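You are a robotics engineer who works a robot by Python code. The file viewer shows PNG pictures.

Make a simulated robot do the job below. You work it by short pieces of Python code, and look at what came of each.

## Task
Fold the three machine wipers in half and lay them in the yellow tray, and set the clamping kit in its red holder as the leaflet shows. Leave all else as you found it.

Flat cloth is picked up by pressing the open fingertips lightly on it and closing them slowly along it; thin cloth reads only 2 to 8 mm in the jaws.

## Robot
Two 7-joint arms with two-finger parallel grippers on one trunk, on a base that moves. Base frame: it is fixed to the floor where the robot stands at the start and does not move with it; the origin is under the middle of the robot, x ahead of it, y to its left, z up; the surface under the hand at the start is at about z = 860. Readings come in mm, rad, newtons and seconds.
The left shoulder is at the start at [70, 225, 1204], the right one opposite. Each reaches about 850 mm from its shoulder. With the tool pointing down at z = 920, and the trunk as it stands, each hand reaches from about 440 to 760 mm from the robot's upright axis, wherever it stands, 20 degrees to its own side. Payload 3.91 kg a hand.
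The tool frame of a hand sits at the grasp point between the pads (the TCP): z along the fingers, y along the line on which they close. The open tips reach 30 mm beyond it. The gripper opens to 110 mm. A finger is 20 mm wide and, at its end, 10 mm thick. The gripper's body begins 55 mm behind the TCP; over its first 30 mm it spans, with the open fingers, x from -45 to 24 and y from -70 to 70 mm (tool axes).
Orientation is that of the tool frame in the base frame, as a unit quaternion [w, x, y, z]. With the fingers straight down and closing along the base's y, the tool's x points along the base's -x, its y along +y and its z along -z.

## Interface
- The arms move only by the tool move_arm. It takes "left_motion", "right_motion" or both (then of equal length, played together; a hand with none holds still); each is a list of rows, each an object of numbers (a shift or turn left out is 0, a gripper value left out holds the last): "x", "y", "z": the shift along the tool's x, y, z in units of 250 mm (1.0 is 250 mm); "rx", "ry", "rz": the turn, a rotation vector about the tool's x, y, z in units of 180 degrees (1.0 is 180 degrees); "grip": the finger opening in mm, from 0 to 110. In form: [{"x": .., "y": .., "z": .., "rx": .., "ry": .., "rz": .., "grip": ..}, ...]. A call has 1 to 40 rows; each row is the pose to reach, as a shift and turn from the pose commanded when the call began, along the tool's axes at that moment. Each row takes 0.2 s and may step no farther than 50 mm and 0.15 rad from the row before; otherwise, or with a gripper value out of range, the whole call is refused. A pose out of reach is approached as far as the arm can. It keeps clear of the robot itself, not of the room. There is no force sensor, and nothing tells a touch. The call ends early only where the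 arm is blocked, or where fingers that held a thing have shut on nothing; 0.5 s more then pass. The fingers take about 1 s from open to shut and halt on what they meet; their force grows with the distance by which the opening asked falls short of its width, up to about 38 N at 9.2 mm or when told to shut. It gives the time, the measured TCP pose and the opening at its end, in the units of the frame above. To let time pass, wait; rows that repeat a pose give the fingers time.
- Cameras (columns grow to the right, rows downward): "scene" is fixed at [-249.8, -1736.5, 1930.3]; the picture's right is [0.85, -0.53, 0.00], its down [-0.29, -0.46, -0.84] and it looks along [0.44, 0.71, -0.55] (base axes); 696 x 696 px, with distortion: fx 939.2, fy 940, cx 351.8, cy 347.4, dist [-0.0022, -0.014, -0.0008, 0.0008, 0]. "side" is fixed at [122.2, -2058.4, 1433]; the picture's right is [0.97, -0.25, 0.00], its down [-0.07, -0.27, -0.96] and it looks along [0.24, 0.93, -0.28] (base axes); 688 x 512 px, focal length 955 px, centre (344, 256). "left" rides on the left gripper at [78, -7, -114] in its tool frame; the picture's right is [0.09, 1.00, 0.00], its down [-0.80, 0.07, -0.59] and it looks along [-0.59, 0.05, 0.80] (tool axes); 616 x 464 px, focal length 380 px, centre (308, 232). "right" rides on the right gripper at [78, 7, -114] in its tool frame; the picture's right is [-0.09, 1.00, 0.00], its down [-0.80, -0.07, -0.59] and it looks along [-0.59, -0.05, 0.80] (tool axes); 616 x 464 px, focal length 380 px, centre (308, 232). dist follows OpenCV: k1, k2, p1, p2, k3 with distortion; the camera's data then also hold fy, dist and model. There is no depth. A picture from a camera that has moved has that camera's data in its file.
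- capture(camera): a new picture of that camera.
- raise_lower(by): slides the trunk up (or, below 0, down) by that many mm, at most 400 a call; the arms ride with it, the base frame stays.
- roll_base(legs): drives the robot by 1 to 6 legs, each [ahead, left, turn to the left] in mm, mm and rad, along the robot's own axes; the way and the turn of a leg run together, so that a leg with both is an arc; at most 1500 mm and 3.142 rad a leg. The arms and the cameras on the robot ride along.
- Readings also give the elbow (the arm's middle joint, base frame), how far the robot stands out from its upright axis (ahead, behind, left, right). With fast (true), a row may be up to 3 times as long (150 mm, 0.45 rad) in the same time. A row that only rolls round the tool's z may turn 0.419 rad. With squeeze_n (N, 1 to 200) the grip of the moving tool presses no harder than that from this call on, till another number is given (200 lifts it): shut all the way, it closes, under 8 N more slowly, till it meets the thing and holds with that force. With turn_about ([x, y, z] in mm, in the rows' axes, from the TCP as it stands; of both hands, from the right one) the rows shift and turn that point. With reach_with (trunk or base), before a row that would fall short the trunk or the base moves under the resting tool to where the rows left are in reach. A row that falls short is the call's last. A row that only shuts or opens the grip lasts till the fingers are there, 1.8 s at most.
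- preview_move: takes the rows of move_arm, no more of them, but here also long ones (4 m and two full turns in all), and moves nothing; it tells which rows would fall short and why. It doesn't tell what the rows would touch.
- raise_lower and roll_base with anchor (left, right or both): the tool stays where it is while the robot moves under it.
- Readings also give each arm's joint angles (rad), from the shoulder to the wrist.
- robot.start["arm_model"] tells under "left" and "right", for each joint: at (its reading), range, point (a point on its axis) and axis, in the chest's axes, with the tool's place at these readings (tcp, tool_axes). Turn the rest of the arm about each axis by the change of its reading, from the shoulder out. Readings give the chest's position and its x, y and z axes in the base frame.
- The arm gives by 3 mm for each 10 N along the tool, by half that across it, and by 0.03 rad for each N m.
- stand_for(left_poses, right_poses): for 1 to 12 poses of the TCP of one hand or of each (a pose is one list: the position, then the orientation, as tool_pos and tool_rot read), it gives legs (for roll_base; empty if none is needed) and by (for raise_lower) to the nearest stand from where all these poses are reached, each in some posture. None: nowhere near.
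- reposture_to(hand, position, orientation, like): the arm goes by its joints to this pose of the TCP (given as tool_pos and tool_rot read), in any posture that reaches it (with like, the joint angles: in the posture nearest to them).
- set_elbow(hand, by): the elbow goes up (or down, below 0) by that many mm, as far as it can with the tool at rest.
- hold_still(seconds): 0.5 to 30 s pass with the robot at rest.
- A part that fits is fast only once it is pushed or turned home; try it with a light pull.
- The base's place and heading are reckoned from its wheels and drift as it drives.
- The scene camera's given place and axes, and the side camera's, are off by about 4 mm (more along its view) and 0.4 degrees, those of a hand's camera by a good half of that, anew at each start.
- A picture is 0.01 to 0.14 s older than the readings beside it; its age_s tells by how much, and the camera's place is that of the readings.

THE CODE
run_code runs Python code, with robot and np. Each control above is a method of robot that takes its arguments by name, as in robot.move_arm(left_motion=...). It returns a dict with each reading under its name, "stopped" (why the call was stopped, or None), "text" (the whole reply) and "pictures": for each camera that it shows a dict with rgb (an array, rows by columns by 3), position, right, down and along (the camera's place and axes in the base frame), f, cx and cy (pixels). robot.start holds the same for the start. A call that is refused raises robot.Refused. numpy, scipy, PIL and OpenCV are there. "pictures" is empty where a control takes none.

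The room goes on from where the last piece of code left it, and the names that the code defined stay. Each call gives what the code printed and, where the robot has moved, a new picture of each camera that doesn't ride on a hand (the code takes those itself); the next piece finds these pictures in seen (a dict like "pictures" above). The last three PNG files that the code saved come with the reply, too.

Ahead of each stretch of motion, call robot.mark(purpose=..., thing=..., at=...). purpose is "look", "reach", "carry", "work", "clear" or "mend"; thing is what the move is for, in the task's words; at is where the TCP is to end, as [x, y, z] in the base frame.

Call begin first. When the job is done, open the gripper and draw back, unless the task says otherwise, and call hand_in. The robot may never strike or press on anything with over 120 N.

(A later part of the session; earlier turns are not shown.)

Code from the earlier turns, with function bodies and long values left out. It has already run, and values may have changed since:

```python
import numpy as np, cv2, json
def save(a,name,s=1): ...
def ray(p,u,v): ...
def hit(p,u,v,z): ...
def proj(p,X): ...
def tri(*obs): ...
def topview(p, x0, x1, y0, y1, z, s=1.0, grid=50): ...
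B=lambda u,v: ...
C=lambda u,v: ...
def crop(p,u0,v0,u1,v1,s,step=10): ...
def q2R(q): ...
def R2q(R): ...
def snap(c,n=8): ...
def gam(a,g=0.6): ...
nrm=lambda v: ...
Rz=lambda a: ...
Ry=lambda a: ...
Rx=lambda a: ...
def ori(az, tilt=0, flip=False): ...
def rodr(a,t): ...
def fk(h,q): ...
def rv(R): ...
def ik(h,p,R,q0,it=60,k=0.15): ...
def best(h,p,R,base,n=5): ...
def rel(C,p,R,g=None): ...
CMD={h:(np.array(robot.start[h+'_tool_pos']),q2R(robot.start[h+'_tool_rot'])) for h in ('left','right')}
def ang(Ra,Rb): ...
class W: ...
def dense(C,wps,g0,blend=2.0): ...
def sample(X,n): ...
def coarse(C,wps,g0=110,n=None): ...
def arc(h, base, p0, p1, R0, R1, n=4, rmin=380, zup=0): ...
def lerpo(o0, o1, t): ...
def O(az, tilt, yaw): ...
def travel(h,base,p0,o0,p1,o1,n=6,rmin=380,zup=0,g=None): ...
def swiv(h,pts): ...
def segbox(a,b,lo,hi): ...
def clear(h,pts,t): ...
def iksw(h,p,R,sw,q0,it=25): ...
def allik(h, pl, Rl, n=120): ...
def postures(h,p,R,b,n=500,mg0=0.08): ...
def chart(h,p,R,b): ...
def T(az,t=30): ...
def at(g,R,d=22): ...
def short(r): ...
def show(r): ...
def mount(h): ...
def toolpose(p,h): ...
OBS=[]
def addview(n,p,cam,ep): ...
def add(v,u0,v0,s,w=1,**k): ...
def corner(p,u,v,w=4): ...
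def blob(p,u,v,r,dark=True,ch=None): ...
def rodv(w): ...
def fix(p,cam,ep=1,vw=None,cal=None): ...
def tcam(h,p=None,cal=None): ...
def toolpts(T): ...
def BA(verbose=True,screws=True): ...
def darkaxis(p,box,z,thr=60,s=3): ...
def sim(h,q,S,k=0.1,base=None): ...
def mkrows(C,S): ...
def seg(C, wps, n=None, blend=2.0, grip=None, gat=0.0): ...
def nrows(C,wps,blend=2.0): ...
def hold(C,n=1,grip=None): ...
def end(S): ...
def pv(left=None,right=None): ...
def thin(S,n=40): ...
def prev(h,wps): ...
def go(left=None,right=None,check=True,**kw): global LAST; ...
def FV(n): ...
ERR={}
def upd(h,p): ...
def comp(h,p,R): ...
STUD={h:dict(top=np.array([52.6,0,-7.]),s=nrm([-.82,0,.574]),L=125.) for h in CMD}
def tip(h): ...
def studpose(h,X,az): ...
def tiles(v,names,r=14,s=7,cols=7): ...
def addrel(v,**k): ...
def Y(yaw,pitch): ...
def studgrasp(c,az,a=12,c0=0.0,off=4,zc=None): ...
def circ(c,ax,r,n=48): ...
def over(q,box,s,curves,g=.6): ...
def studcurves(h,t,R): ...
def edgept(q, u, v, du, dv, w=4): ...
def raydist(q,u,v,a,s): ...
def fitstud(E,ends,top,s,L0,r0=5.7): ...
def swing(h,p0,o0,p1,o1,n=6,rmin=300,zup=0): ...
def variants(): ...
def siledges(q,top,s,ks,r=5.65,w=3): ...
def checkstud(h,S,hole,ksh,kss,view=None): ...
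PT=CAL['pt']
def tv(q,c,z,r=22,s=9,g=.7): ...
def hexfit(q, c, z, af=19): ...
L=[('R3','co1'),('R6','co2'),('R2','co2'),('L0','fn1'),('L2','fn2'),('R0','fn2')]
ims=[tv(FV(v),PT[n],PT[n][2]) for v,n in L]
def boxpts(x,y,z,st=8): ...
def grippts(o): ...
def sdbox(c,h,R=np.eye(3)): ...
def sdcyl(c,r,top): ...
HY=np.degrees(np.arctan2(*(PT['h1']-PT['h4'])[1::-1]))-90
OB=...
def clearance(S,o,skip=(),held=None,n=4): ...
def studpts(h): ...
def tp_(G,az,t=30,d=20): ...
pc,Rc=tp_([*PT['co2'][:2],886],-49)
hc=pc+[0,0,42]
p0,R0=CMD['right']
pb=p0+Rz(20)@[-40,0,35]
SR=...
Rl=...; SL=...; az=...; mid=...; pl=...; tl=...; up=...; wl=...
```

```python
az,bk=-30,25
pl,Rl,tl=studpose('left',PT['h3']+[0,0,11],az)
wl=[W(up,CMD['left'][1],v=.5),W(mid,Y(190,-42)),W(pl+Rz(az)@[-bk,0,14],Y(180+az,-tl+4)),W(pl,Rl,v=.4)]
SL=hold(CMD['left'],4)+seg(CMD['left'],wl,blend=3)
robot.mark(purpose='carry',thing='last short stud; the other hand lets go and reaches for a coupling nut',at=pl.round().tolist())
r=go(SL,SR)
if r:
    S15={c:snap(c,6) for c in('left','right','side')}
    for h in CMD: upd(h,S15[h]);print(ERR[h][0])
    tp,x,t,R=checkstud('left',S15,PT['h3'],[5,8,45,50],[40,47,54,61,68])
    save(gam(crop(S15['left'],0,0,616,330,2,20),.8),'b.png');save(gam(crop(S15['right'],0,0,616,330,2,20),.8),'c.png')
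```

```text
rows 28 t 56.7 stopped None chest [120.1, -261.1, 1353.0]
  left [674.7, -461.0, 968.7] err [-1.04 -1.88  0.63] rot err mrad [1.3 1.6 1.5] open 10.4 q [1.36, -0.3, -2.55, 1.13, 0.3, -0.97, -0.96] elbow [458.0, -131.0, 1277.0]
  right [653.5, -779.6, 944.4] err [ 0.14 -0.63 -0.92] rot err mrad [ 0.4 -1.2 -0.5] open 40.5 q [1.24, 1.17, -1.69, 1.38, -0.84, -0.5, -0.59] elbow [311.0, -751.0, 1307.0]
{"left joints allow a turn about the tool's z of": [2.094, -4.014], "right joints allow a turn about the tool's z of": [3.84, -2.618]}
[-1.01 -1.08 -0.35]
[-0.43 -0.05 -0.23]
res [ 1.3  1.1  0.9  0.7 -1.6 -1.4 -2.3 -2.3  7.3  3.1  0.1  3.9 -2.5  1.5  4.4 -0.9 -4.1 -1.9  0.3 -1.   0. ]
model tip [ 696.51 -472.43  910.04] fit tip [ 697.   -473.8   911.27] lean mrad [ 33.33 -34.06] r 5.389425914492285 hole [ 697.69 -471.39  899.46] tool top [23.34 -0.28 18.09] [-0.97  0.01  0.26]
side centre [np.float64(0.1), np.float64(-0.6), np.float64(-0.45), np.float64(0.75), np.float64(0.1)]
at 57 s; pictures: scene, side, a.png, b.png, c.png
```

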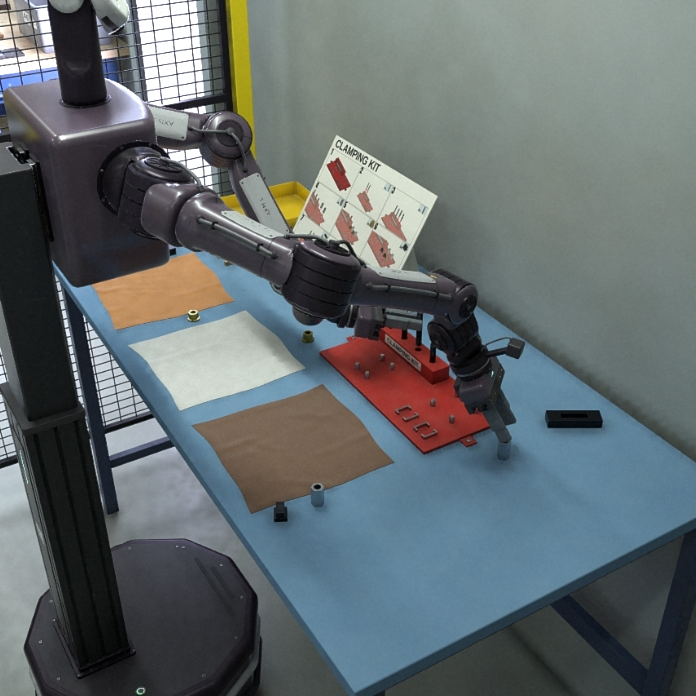

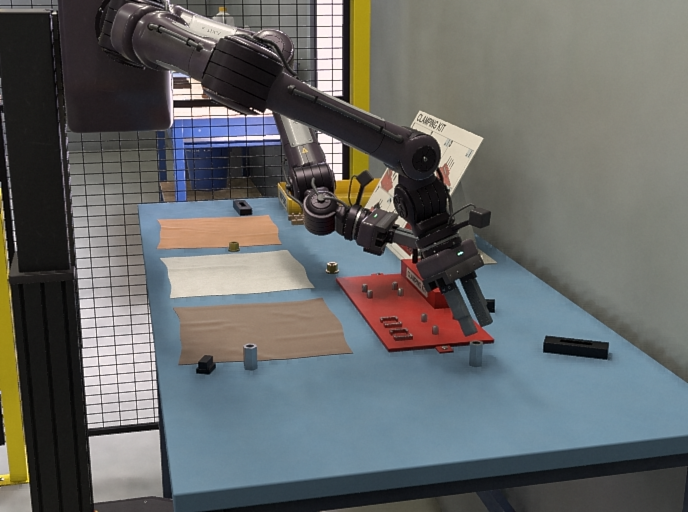

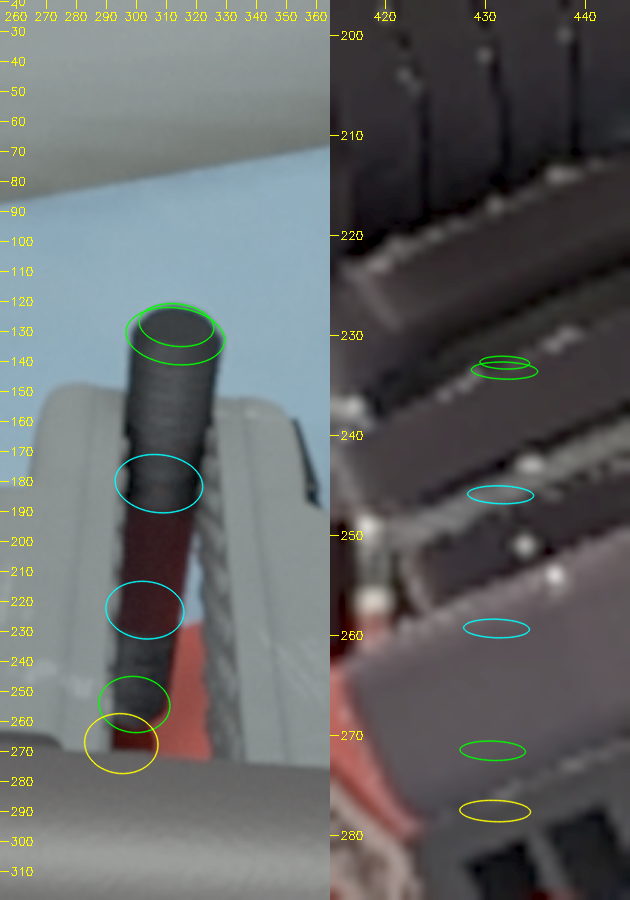

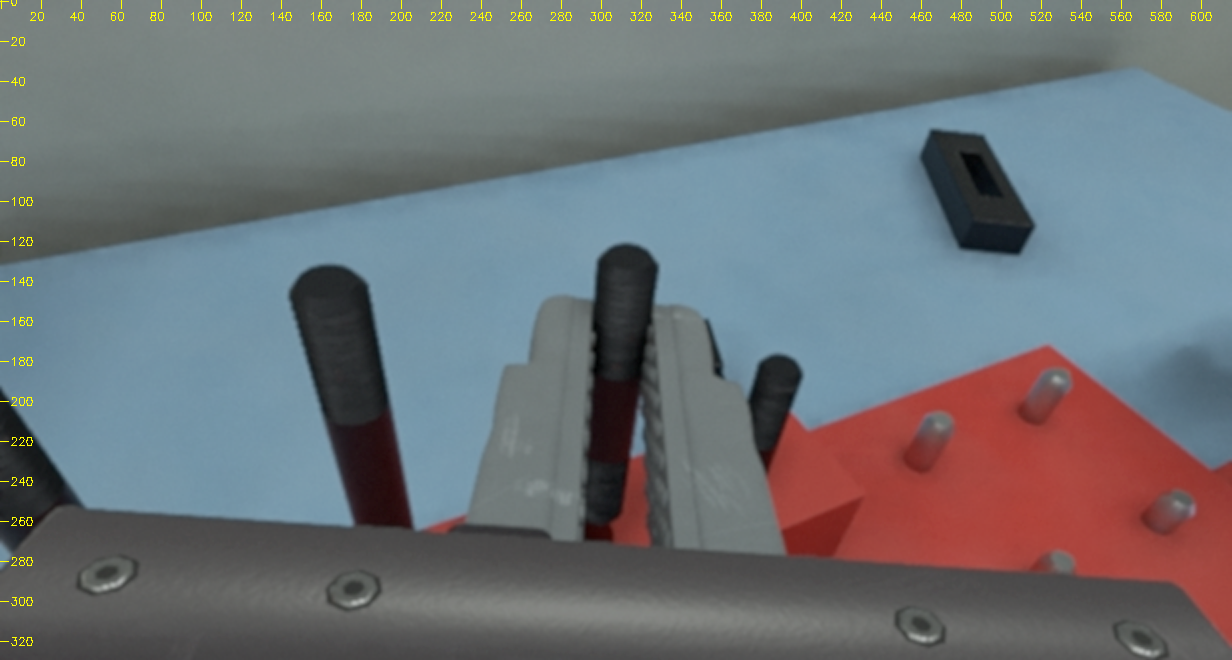

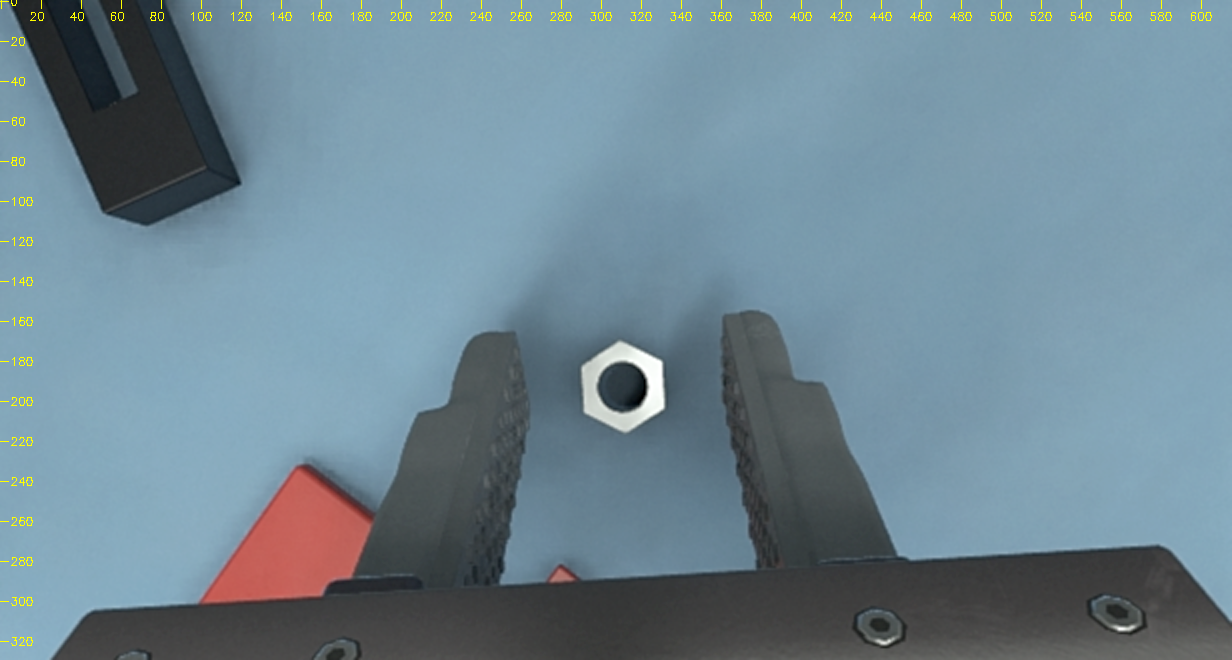

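```python
addview('L15',S15['left'],'left',1);addview('R15',S15['right'],'right',1)
save(np.vstack([tiles('L15',['cp1','cp2','fp2','pRR','bFR']),tiles('R15',['co2','pRR'])]),'b.png')
t,R=toolpose(S15['left'],'left');cur=studcurves('left',t,R)+[(circ(PT['h3'],[0,0,1],6.5),(255,255,0))]
s15=fix(snap('scene',8),'scene')
save(over(s15,(400,315,440,365),18,cur),'a.png')
q=FV('R15');c2=hit(q,*blob(S15['right'],311,192,17),896.3);print(c2,hexfit(q,c2,896.3))
```

```text
[ 660.5  -785.68  896.3 ] (np.float64(15.146556094288254), np.float64(40.0), np.float64(19.5))
at 57 s; pictures: b.png, a.png
```

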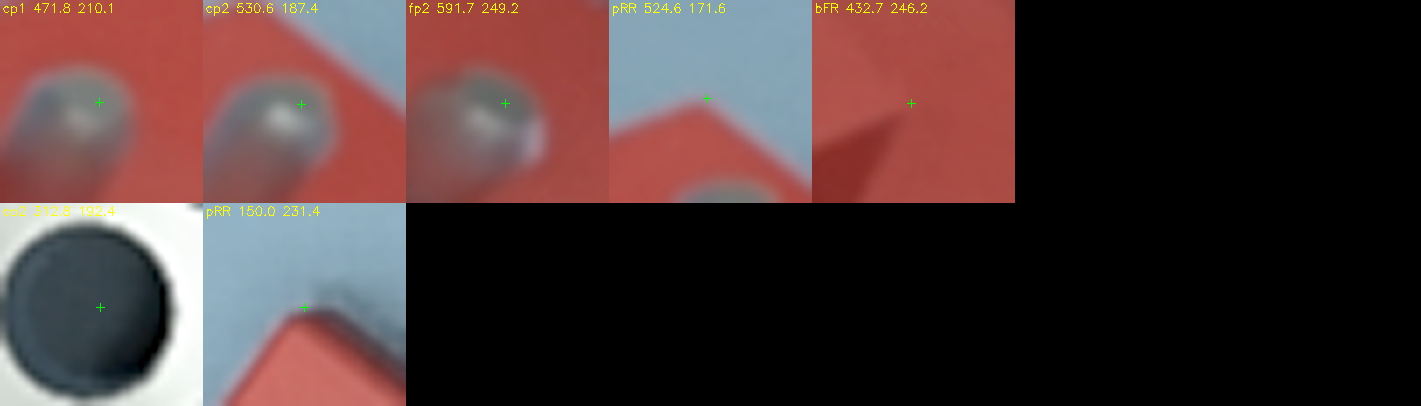

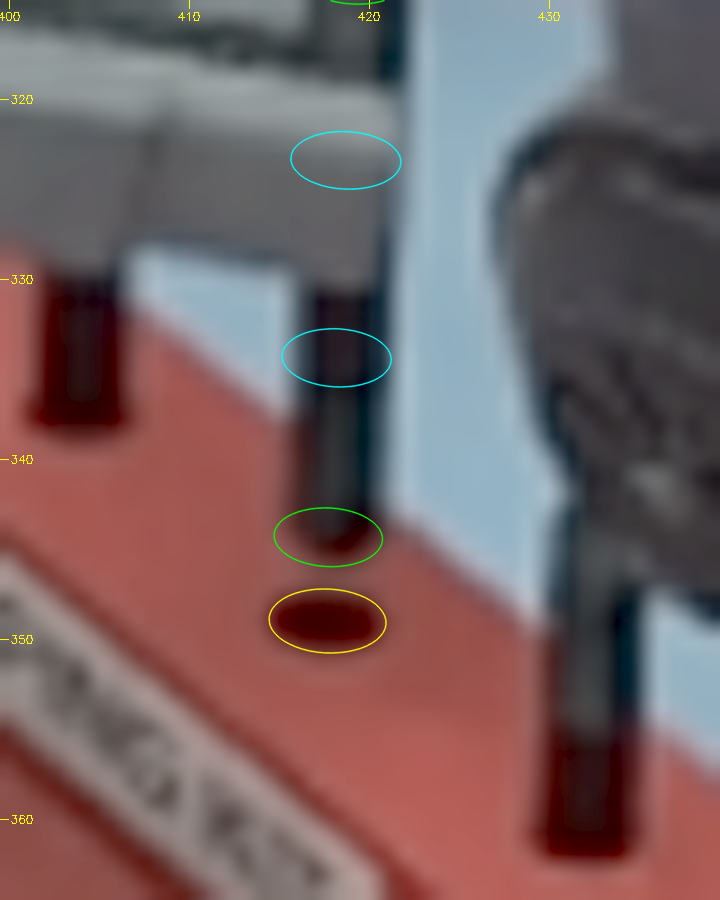

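```python
OBS.append(['R15','co2',*blob(S15['right'],311,192,17),1])
p0,R0=CMD['left'];d=np.array([0.8,1.7,0])
SL=seg(CMD['left'],[W(p0+d+[0,0,-4],R0,v=.08),W(p0+d+[0,0,-16],R0,v=.08),W(p0+d+[0,0,-38],R0,v=.2)],blend=1)
pc,Rc=tp_([*c2[:2],885],-50);p,R_=comp('right',pc,Rc)
SR=seg(CMD['right'],[W(p+[0,0,15],R_,v=.4),W(p,R_,v=.2)],len(SL))
robot.mark(purpose='carry',thing='last short stud into the third hole',at=end(SL)[0].round().tolist())
r=go(SL,SR+hold(end(SR),1,0))
S16={c:snap(c,4) for c in('left','right','scene')}
for h in CMD: upd(h,S16[h]);print(ERR[h][0])
t,R=toolpose(S16['left'],'left');cur=studcurves('left',t,R)+[(circ(PT['h3'],[0,0,1],6.5),(255,255,0))];print(t+R@tip('left'))
save(np.hstack([over(fix(S16['left'],'left'),(255,20,365,320),3,cur),over(fix(S16['scene'],'scene'),(400,315,440,365),18,cur),gam(crop(S16['right'],260,120,360,270,6),.8)]),'a.png')
```

```text
rows 10 t 59.7 stopped None chest [120.1, -260.7, 1353.9]
  left [676.3, -458.8, 930.5] err [-0.24 -1.38  0.43] rot err mrad [1.3 1.6 1.5] open 10.4 q [1.12, -0.24, -2.46, 0.93, 0.5, -0.84, -1.26] elbow [437.0, -117.0, 1215.0]
  right [655.4, -778.4, 901.9] err [ 0.89 -0.43 -0.65] rot err mrad [ 3.4  2.8 -3.6] open 18.2 q [1.16, 1.09, -1.72, 1.27, -0.75, -0.48, -0.59] elbow [327.0, -739.0, 1289.1]
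{"left joints allow a turn about the tool's z of": [1.92, -3.142], "right joints allow a turn about the tool's z of": [6.283, -2.793]}
[-0.22 -0.6  -0.78]
[ 0.23  0.25 -0.03]
[ 698.02 -470.23  871.57]
at 60 s; pictures: scene, side, a.png
```

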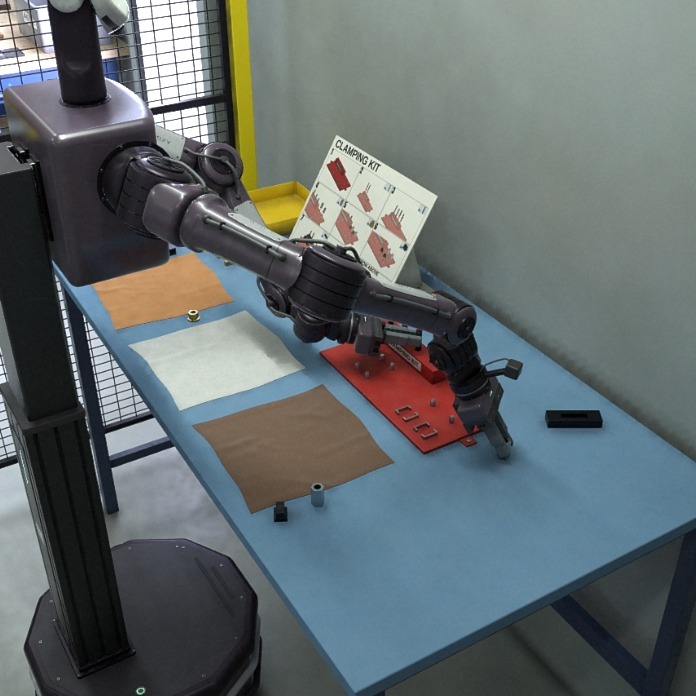

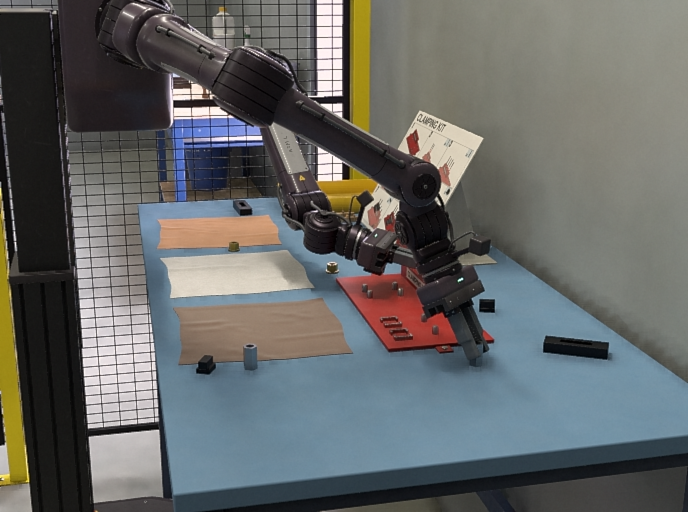

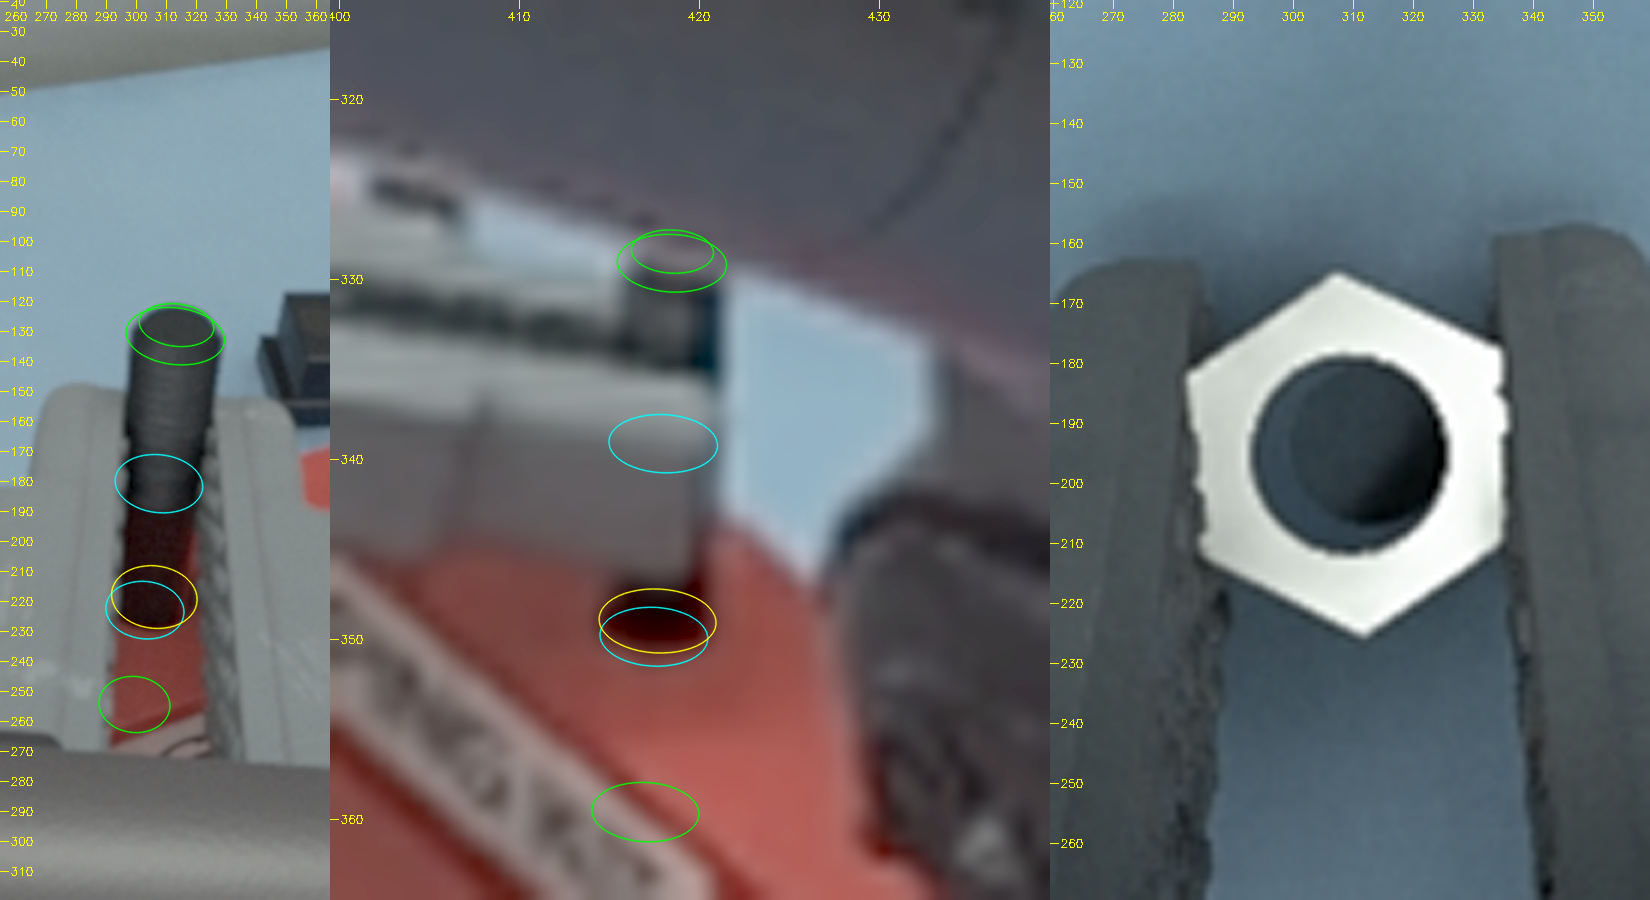

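```python
q=fix(S16['right'],'right');t,R=toolpose(S16['right'],'right')
HELD=dict(c=R.T@(hit(q,*blob(S16['right'],309.5,195,22),896.3)-t),up=R.T@[0,0,1],h=36.);print(HELD)
ims=[gam(topview(FV('L15'),770,900,-845,-715,879,5,10),.5)[:650,:650],gam(topview(FV('R15'),770,900,-845,-715,879,5,10),.5)[:650,:650]]
save(np.hstack(ims),'a.png')
ims=[gam(topview(FV('L1'),395,525,230,360,879,5,10),.6)[:650,:650],gam(topview(FV('L3'),395,525,230,360,879,5,10),.6)[:650,:650]]
save(np.hstack(ims),'b.png')
```

```text
{'c': array([ 5.28, -0.15, 10.18]), 'up': array([ 0.5 ,  0.  , -0.87]), 'h': 36.0}
at 60 s; pictures: a.png, b.png
```

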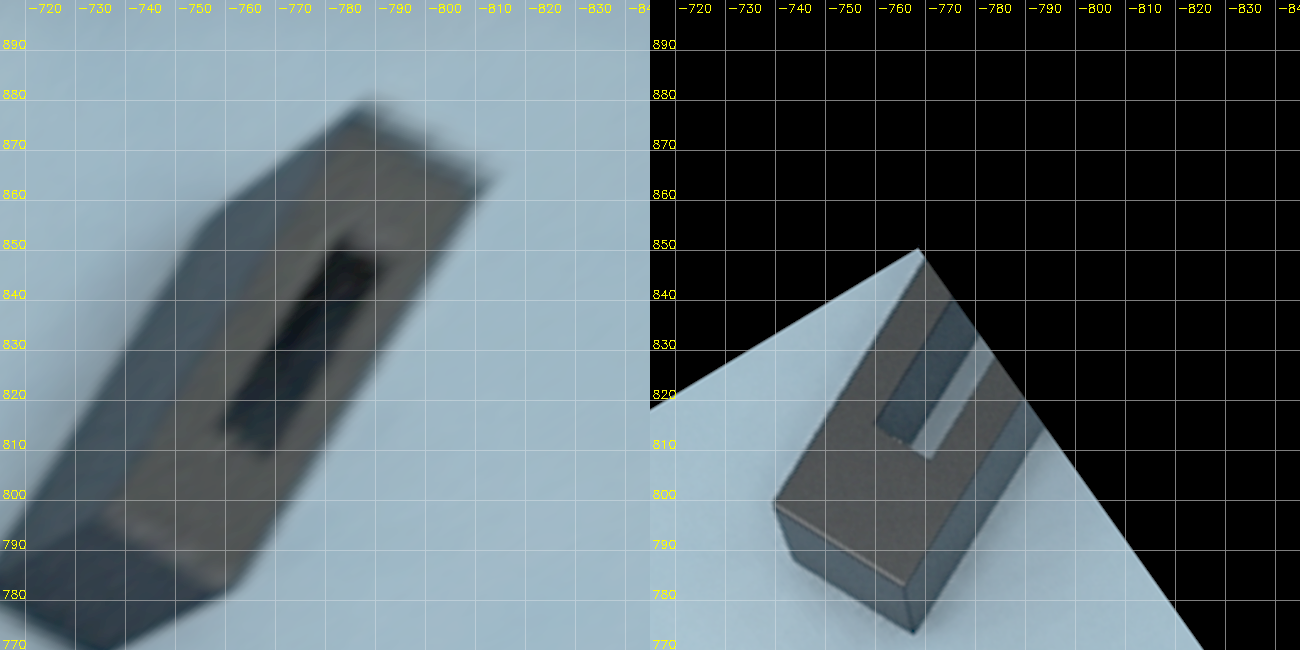

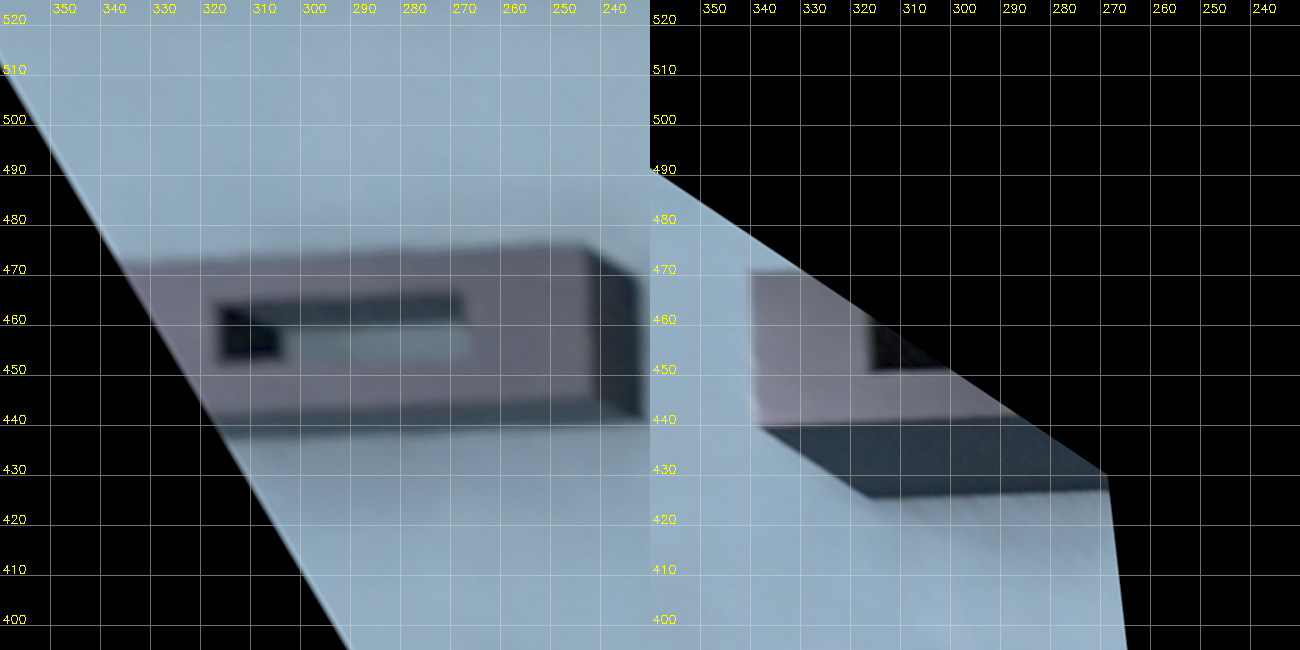

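```python
def heldpose(H,X,az,t=30):
    # pose that puts the held thing's bottom centre at X, upright
    R=Y(az+180,-t);u=R@H['up'];R=rodv(np.cross(u,[0,0,1]))@R
    return np.array(X,float)-R@(H['c']-H['up']*H['h']),R
def cylpts(H,r): return np.vstack([circ(H['c']-H['up']*k,H['up'],r,10) for k in(0,H['h']/2,H['h'])])
p0,R0=CMD['left'];pb=p0+Rz(-30)@[-28,0,30]
pk,Rk=tp_([458.5,291.5,872],2.3);hk=pk+[0,0,45]
wl=[W(pb,R0,v=.5),W((615,-350,1010),Y(160,-55)),W((590,-100,1010),Y(178,-35)),W((520,170,985),Y(185,-30)),W(hk,Rk)]
SL=hold(CMD['left'],1,20)+seg(CMD['left'],wl,grip=110,gat=.5)
pr,Rr=heldpose(HELD,PT['cp1']+[0,0,7],HY)
up=CMD['right'][0]+[0,0,50]
SR=hold(CMD['right'],3)+seg(CMD['right'],[W(up,CMD['right'][1],v=.5),W(pr+[-5,-15,18],Rr,v=.8),W(pr,Rr,v=.3)])
print(len(SL),len(SR),clearance(SL[1:],20),clearance(SR[6:],18,skip=('co2',),held=cylpts(HELD,11)))
robot.mark(purpose='carry',thing='coupling nut; the other hand lets go of the stud and draws back',at=pr.round().tolist())
r=go(SL,SR)
def nutcheck(S,pin,H,h='right'):
    t,R=upd(h,S[h]);q=fix(S[h],h);c=t+R@H['c'];u=R@H['up'];b=c-u*H['h']
    print('bottom',b,'pin',pin,'diff',(pin-b)[:2])
    uu,vv=proj(q,c).astype(int)
    cur=[(circ(c,u,6),(0,255,0)),(circ(b,u,6),(0,255,255)),(circ(pin,[0,0,1],3.7),(255,255,0))]
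    return np.hstack([over(q,(uu-30,vv-30,uu+30,vv+30),11,cur,.5),over(q,(uu-30,vv-30,uu+30,vv+30),11,[],.5)]),q,b
if r:
    S17={c:snap(c,6) for c in('left','right')};upd('left',S17['left'])
    im,q,b=nutcheck(S17,PT['cp1'],HELD);save(im,'a.png')
    save(gam(crop(S17['left'],0,0,616,330,2,20),.8),'b.png');save(gam(crop(S17['right'],0,0,616,330,2,20),.8),'c.png')
```

```text
23 17 [('studh2', (7.5, 'finger', 1)), ('block', (18.3, 'finger', 1)), ('cf1', (23.6, 'body', 1)), ('cl1', (23.7, 'finger', 22))] [('cp1', (9.2, 'held', 11)), ('cp2', (24.0, 'held', 6)), ('plate', (29.6, 'held', 11)), ('table', (35.8, 'held', 11))]
rows 23 t 66.0 stopped None chest [118.5, -256.4, 1354.1]
  left [448.8, 290.4, 935.1] err [ 0.29 -0.7   0.78] rot err mrad [-3.1 -2.8  2.5] open 109.4 q [0.05, 1.86, -1.17, 1.82, 0.09, -0.01, -1.42] elbow [189.0, 261.0, 1422.0]
  right [685.4, -607.2, 938.0] err [ 0.22 -0.9  -0.33] rot err mrad [-0.3 -0.8 -2.5] open 18.2 q [1.26, 1.09, -1.78, 1.56, -0.6, -0.35, -1.22] elbow [332.0, -739.0, 1303.0]
{"left joints allow a turn about the tool's z of": [2.094, -4.538], "right joints allow a turn about the tool's z of": [6.283, -2.094]}
bottom [ 694.28 -606.97  896.5 ] pin [ 694.82 -606.33  889.11] diff [0.54 0.64]
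at 66 s; pictures: scene, side, a.png, b.png, c.png
```

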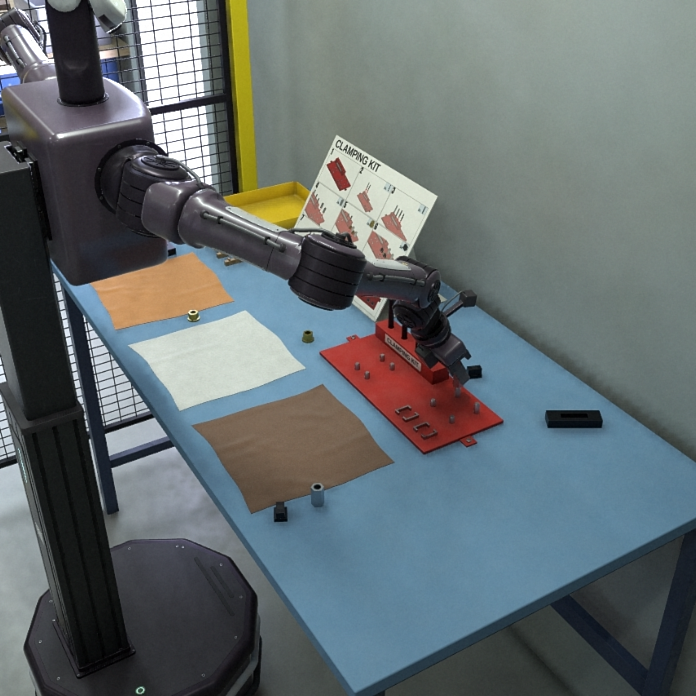

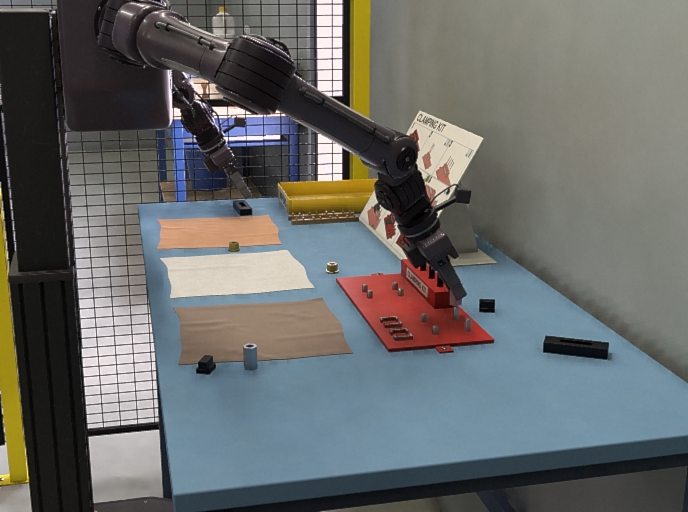

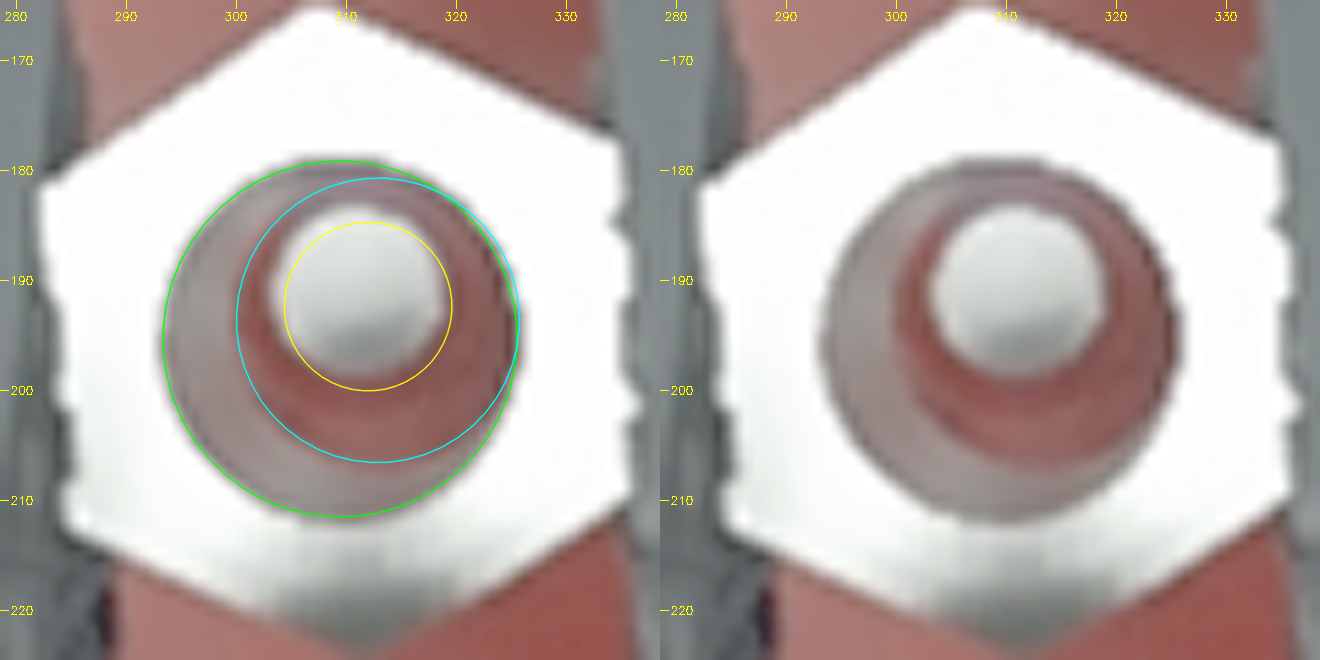

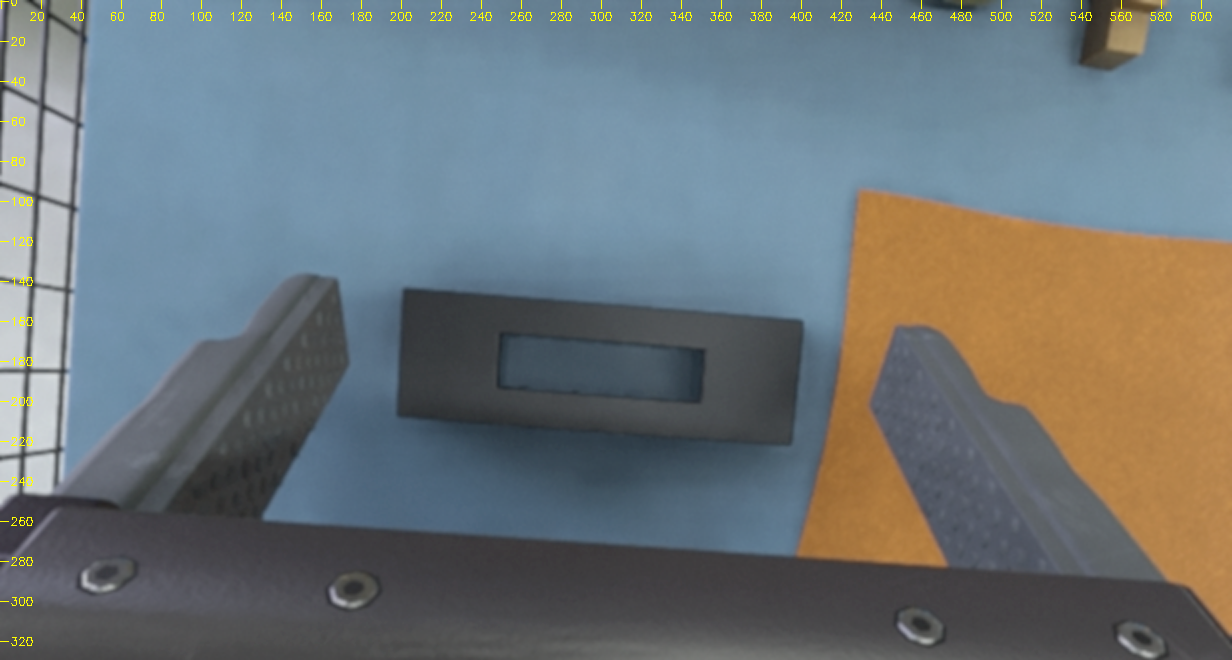

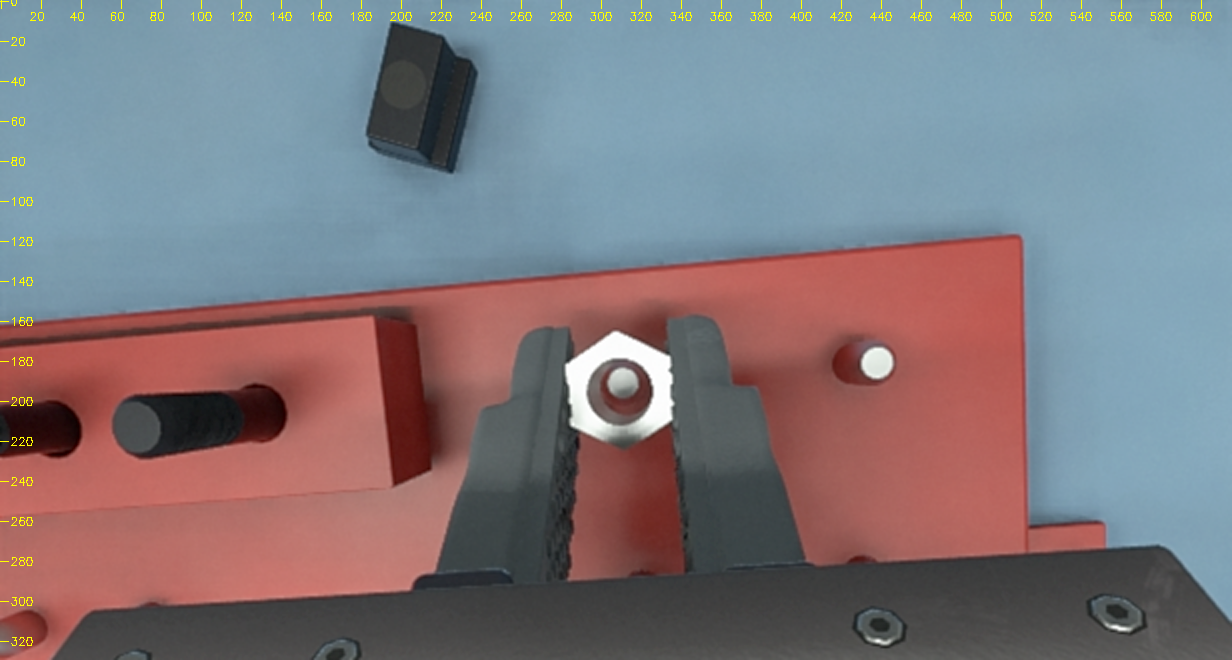

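```python
addview('R17',S17['right'],'right',1);addview('L17',S17['left'],'left',1)
OBS.append(['R17','cp1',310.9,190.9,1]);OBS.append(['R17','cp2',*blob(S17['right'],438,180.5,11,False,ch=2),1]);OBS.append(['L17','or4',*corner(S17['left'],429,94,6),1])
def setdown(h,b,pin,zb=867.0,slow=.1):
    p0,R0=CMD[h];d=np.r_[(pin-b)[:2],0];dz=zb-b[2];gap=b[2]-pin[2]
    return seg(CMD[h],[W(p0+d+[0,0,-gap*.5],R0,v=.08),W(p0+d+[0,0,-gap-4],R0,v=slow),W(p0+d+[0,0,dz],R0,v=.18)],blend=1)
pin=hit(q,310.9,190.9,PT['cp1'][2]);print(pin,pin-b)
SR=setdown('right',b,pin)
robot.mark(purpose='carry',thing='coupling nut onto its pin',at=end(SR)[0].round().tolist())
r=go(None,SR)
S18={c:snap(c,4) for c in('right','side')};im,q,b=nutcheck(S18,PT['cp1'],HELD)
save(np.hstack([im[:,:660],gam(crop(S18['side'],430,270,490,330,11))]),'a.png')
# next: the near coupling nut
p0,R0=CMD['right']
for az,t_ in((-86,30),(-26,30),(-86,15),(-26,10),(-146,20)):
    pc,Rc=tp_([*PT['co1'][:2],885],az,t_);hc=pc+[0,0,42];pb=p0+[-14,0,45]
    w=[W(pb,R0,v=.6)]+swing('right',pb,(180+HY,-30),hc,(180+az,-t_),zup=15,rmin=0)+[W(pc,Rc),W(hc,Rc)]
    pr,Rr=tp_([694,-666,920],HY,t_);w+=swing('right',hc,(180+az,-t_),pr,(180+HY,-t_),zup=15,rmin=0)
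    print(az,t_,prev('right',w)[:160])
```

```text
[ 695.56 -605.9   889.11] [ 1.28  1.07 -7.39]
rows 7 t 67.7 stopped None chest [117.4, -255.8, 1354.2]
  right [686.3, -605.6, 909.8] err [-0.17 -0.36  0.97] rot err mrad [-0.4 -2.7 -2.5] open 18.2 q [1.21, 1.04, -1.79, 1.49, -0.52, -0.34, -1.24] elbow [340.0, -731.0, 1291.0]
{"right joints allow a turn about the tool's z of": [6.283, -2.094]}
bottom [ 695.23 -605.3   868.31] pin [ 694.82 -606.33  889.11] diff [-0.41 -1.03]
-86 30 OK
-26 30 OK
-86 15 OK
-26 10 OK
-146 20 OK
at 68 s; pictures: scene, side, a.png
```

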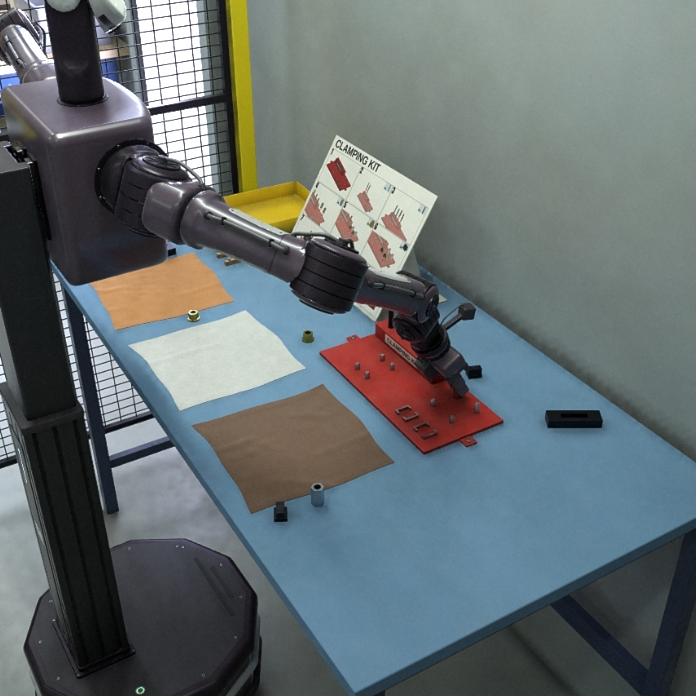

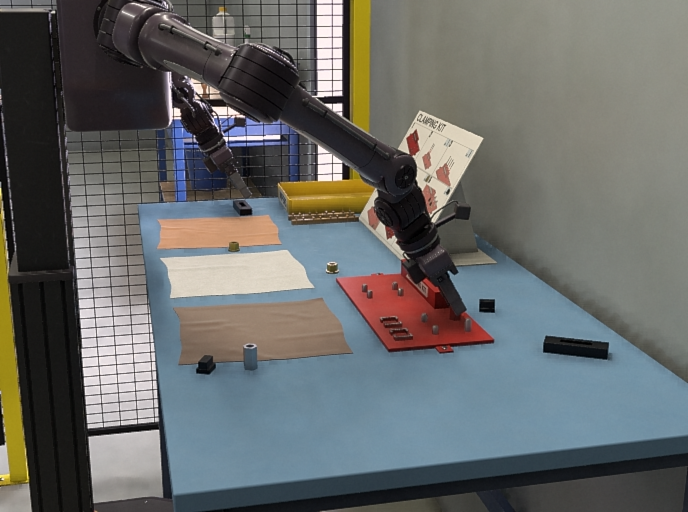

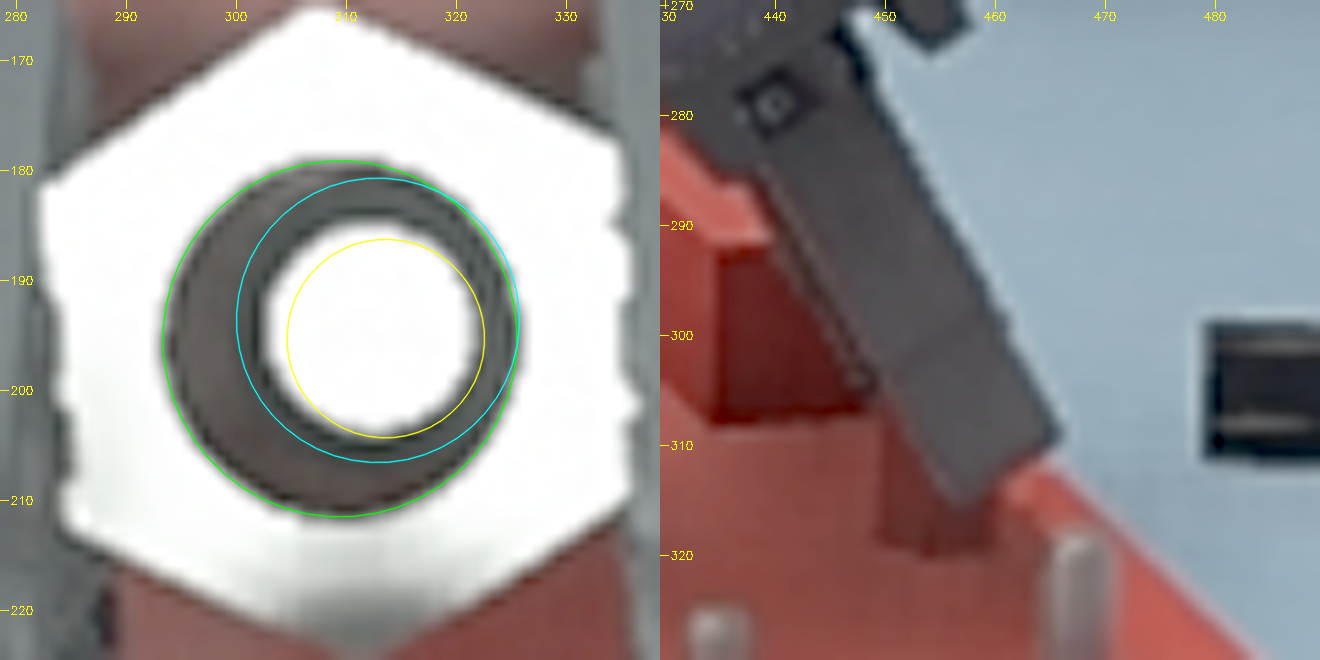

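```python
OB['co2']=sdcyl(PT['cp1'],11,903);OB['studh3']=sdcyl(PT['h3'],6.5,943)
p0,R0=CMD['right'];az=-26
pc,Rc=tp_([*PT['co1'][:2],885],az);hc=pc+[0,0,40];pb=p0+[-14,0,42]
SR=hold(CMD['right'],1,38)+seg(CMD['right'],[W(pb,R0,v=.6)]+swing('right',pb,(180+HY,-30),hc,(180+az,-30),zup=12,rmin=0))
print(clearance(SR[1:],38))
robot.mark(purpose='reach',thing='second coupling nut',at=pc.round().tolist())
r=go(None,SR)
def seenut(S,guess,ztop,rad=17,h='right'):
    upd(h,S[h]);q=fix(S[h],h);u,v=proj(q,[guess[0],guess[1],ztop]);u,v=blob(S[h],u,v,rad);c=hit(q,u,v,ztop);hf=hexfit(q,c,ztop);print('nut',c,'guess',guess,hf)
    return c,hf[1],over(q,(int(u)-110,int(v)-60,int(u)+110,int(v)+60),5,[(circ(c,[0,0,1],6),(0,255,0))]+[(np.array([c+Rz(hf[1]+30+60*k)@[11,0,0] for k in range(7)]),(255,255,0))],.8)
if r:
    S19={c:snap(c,6) for c in('right',)};c1,hx,im=seenut(S19,PT['co1'],896.3);save(im,'a.png');save(gam(crop(S19['right'],0,0,616,330,2,20),.8),'c.png')
```

```text
[('co2', (8.1, 'finger', 1)), ('cp1', (14.1, 'finger', 1)), ('plate', (16.4, 'finger', 1)), ('co1', (16.6, 'finger', 12))]
rows 14 t 72.2 stopped None chest [116.0, -256.6, 1354.0]
  right [313.7, -712.8, 941.7] err [ 0.78 -1.4  -0.62] rot err mrad [ 1.3 -2.   3.1] open 38.2 q [0.94, 2.07, -2.24, 2.28, 0.23, -0.47, -1.54] elbow [72.0, -753.0, 1420.0]
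{"right joints allow a turn about the tool's z of": [4.887, -1.571]}
nut [ 321.85 -715.68  896.3 ] guess [ 321.91 -715.78  896.1 ] (np.float64(15.155436693598634), np.float64(3.0), np.float64(19.75))
at 72 s; pictures: scene, side, a.png, c.png
```

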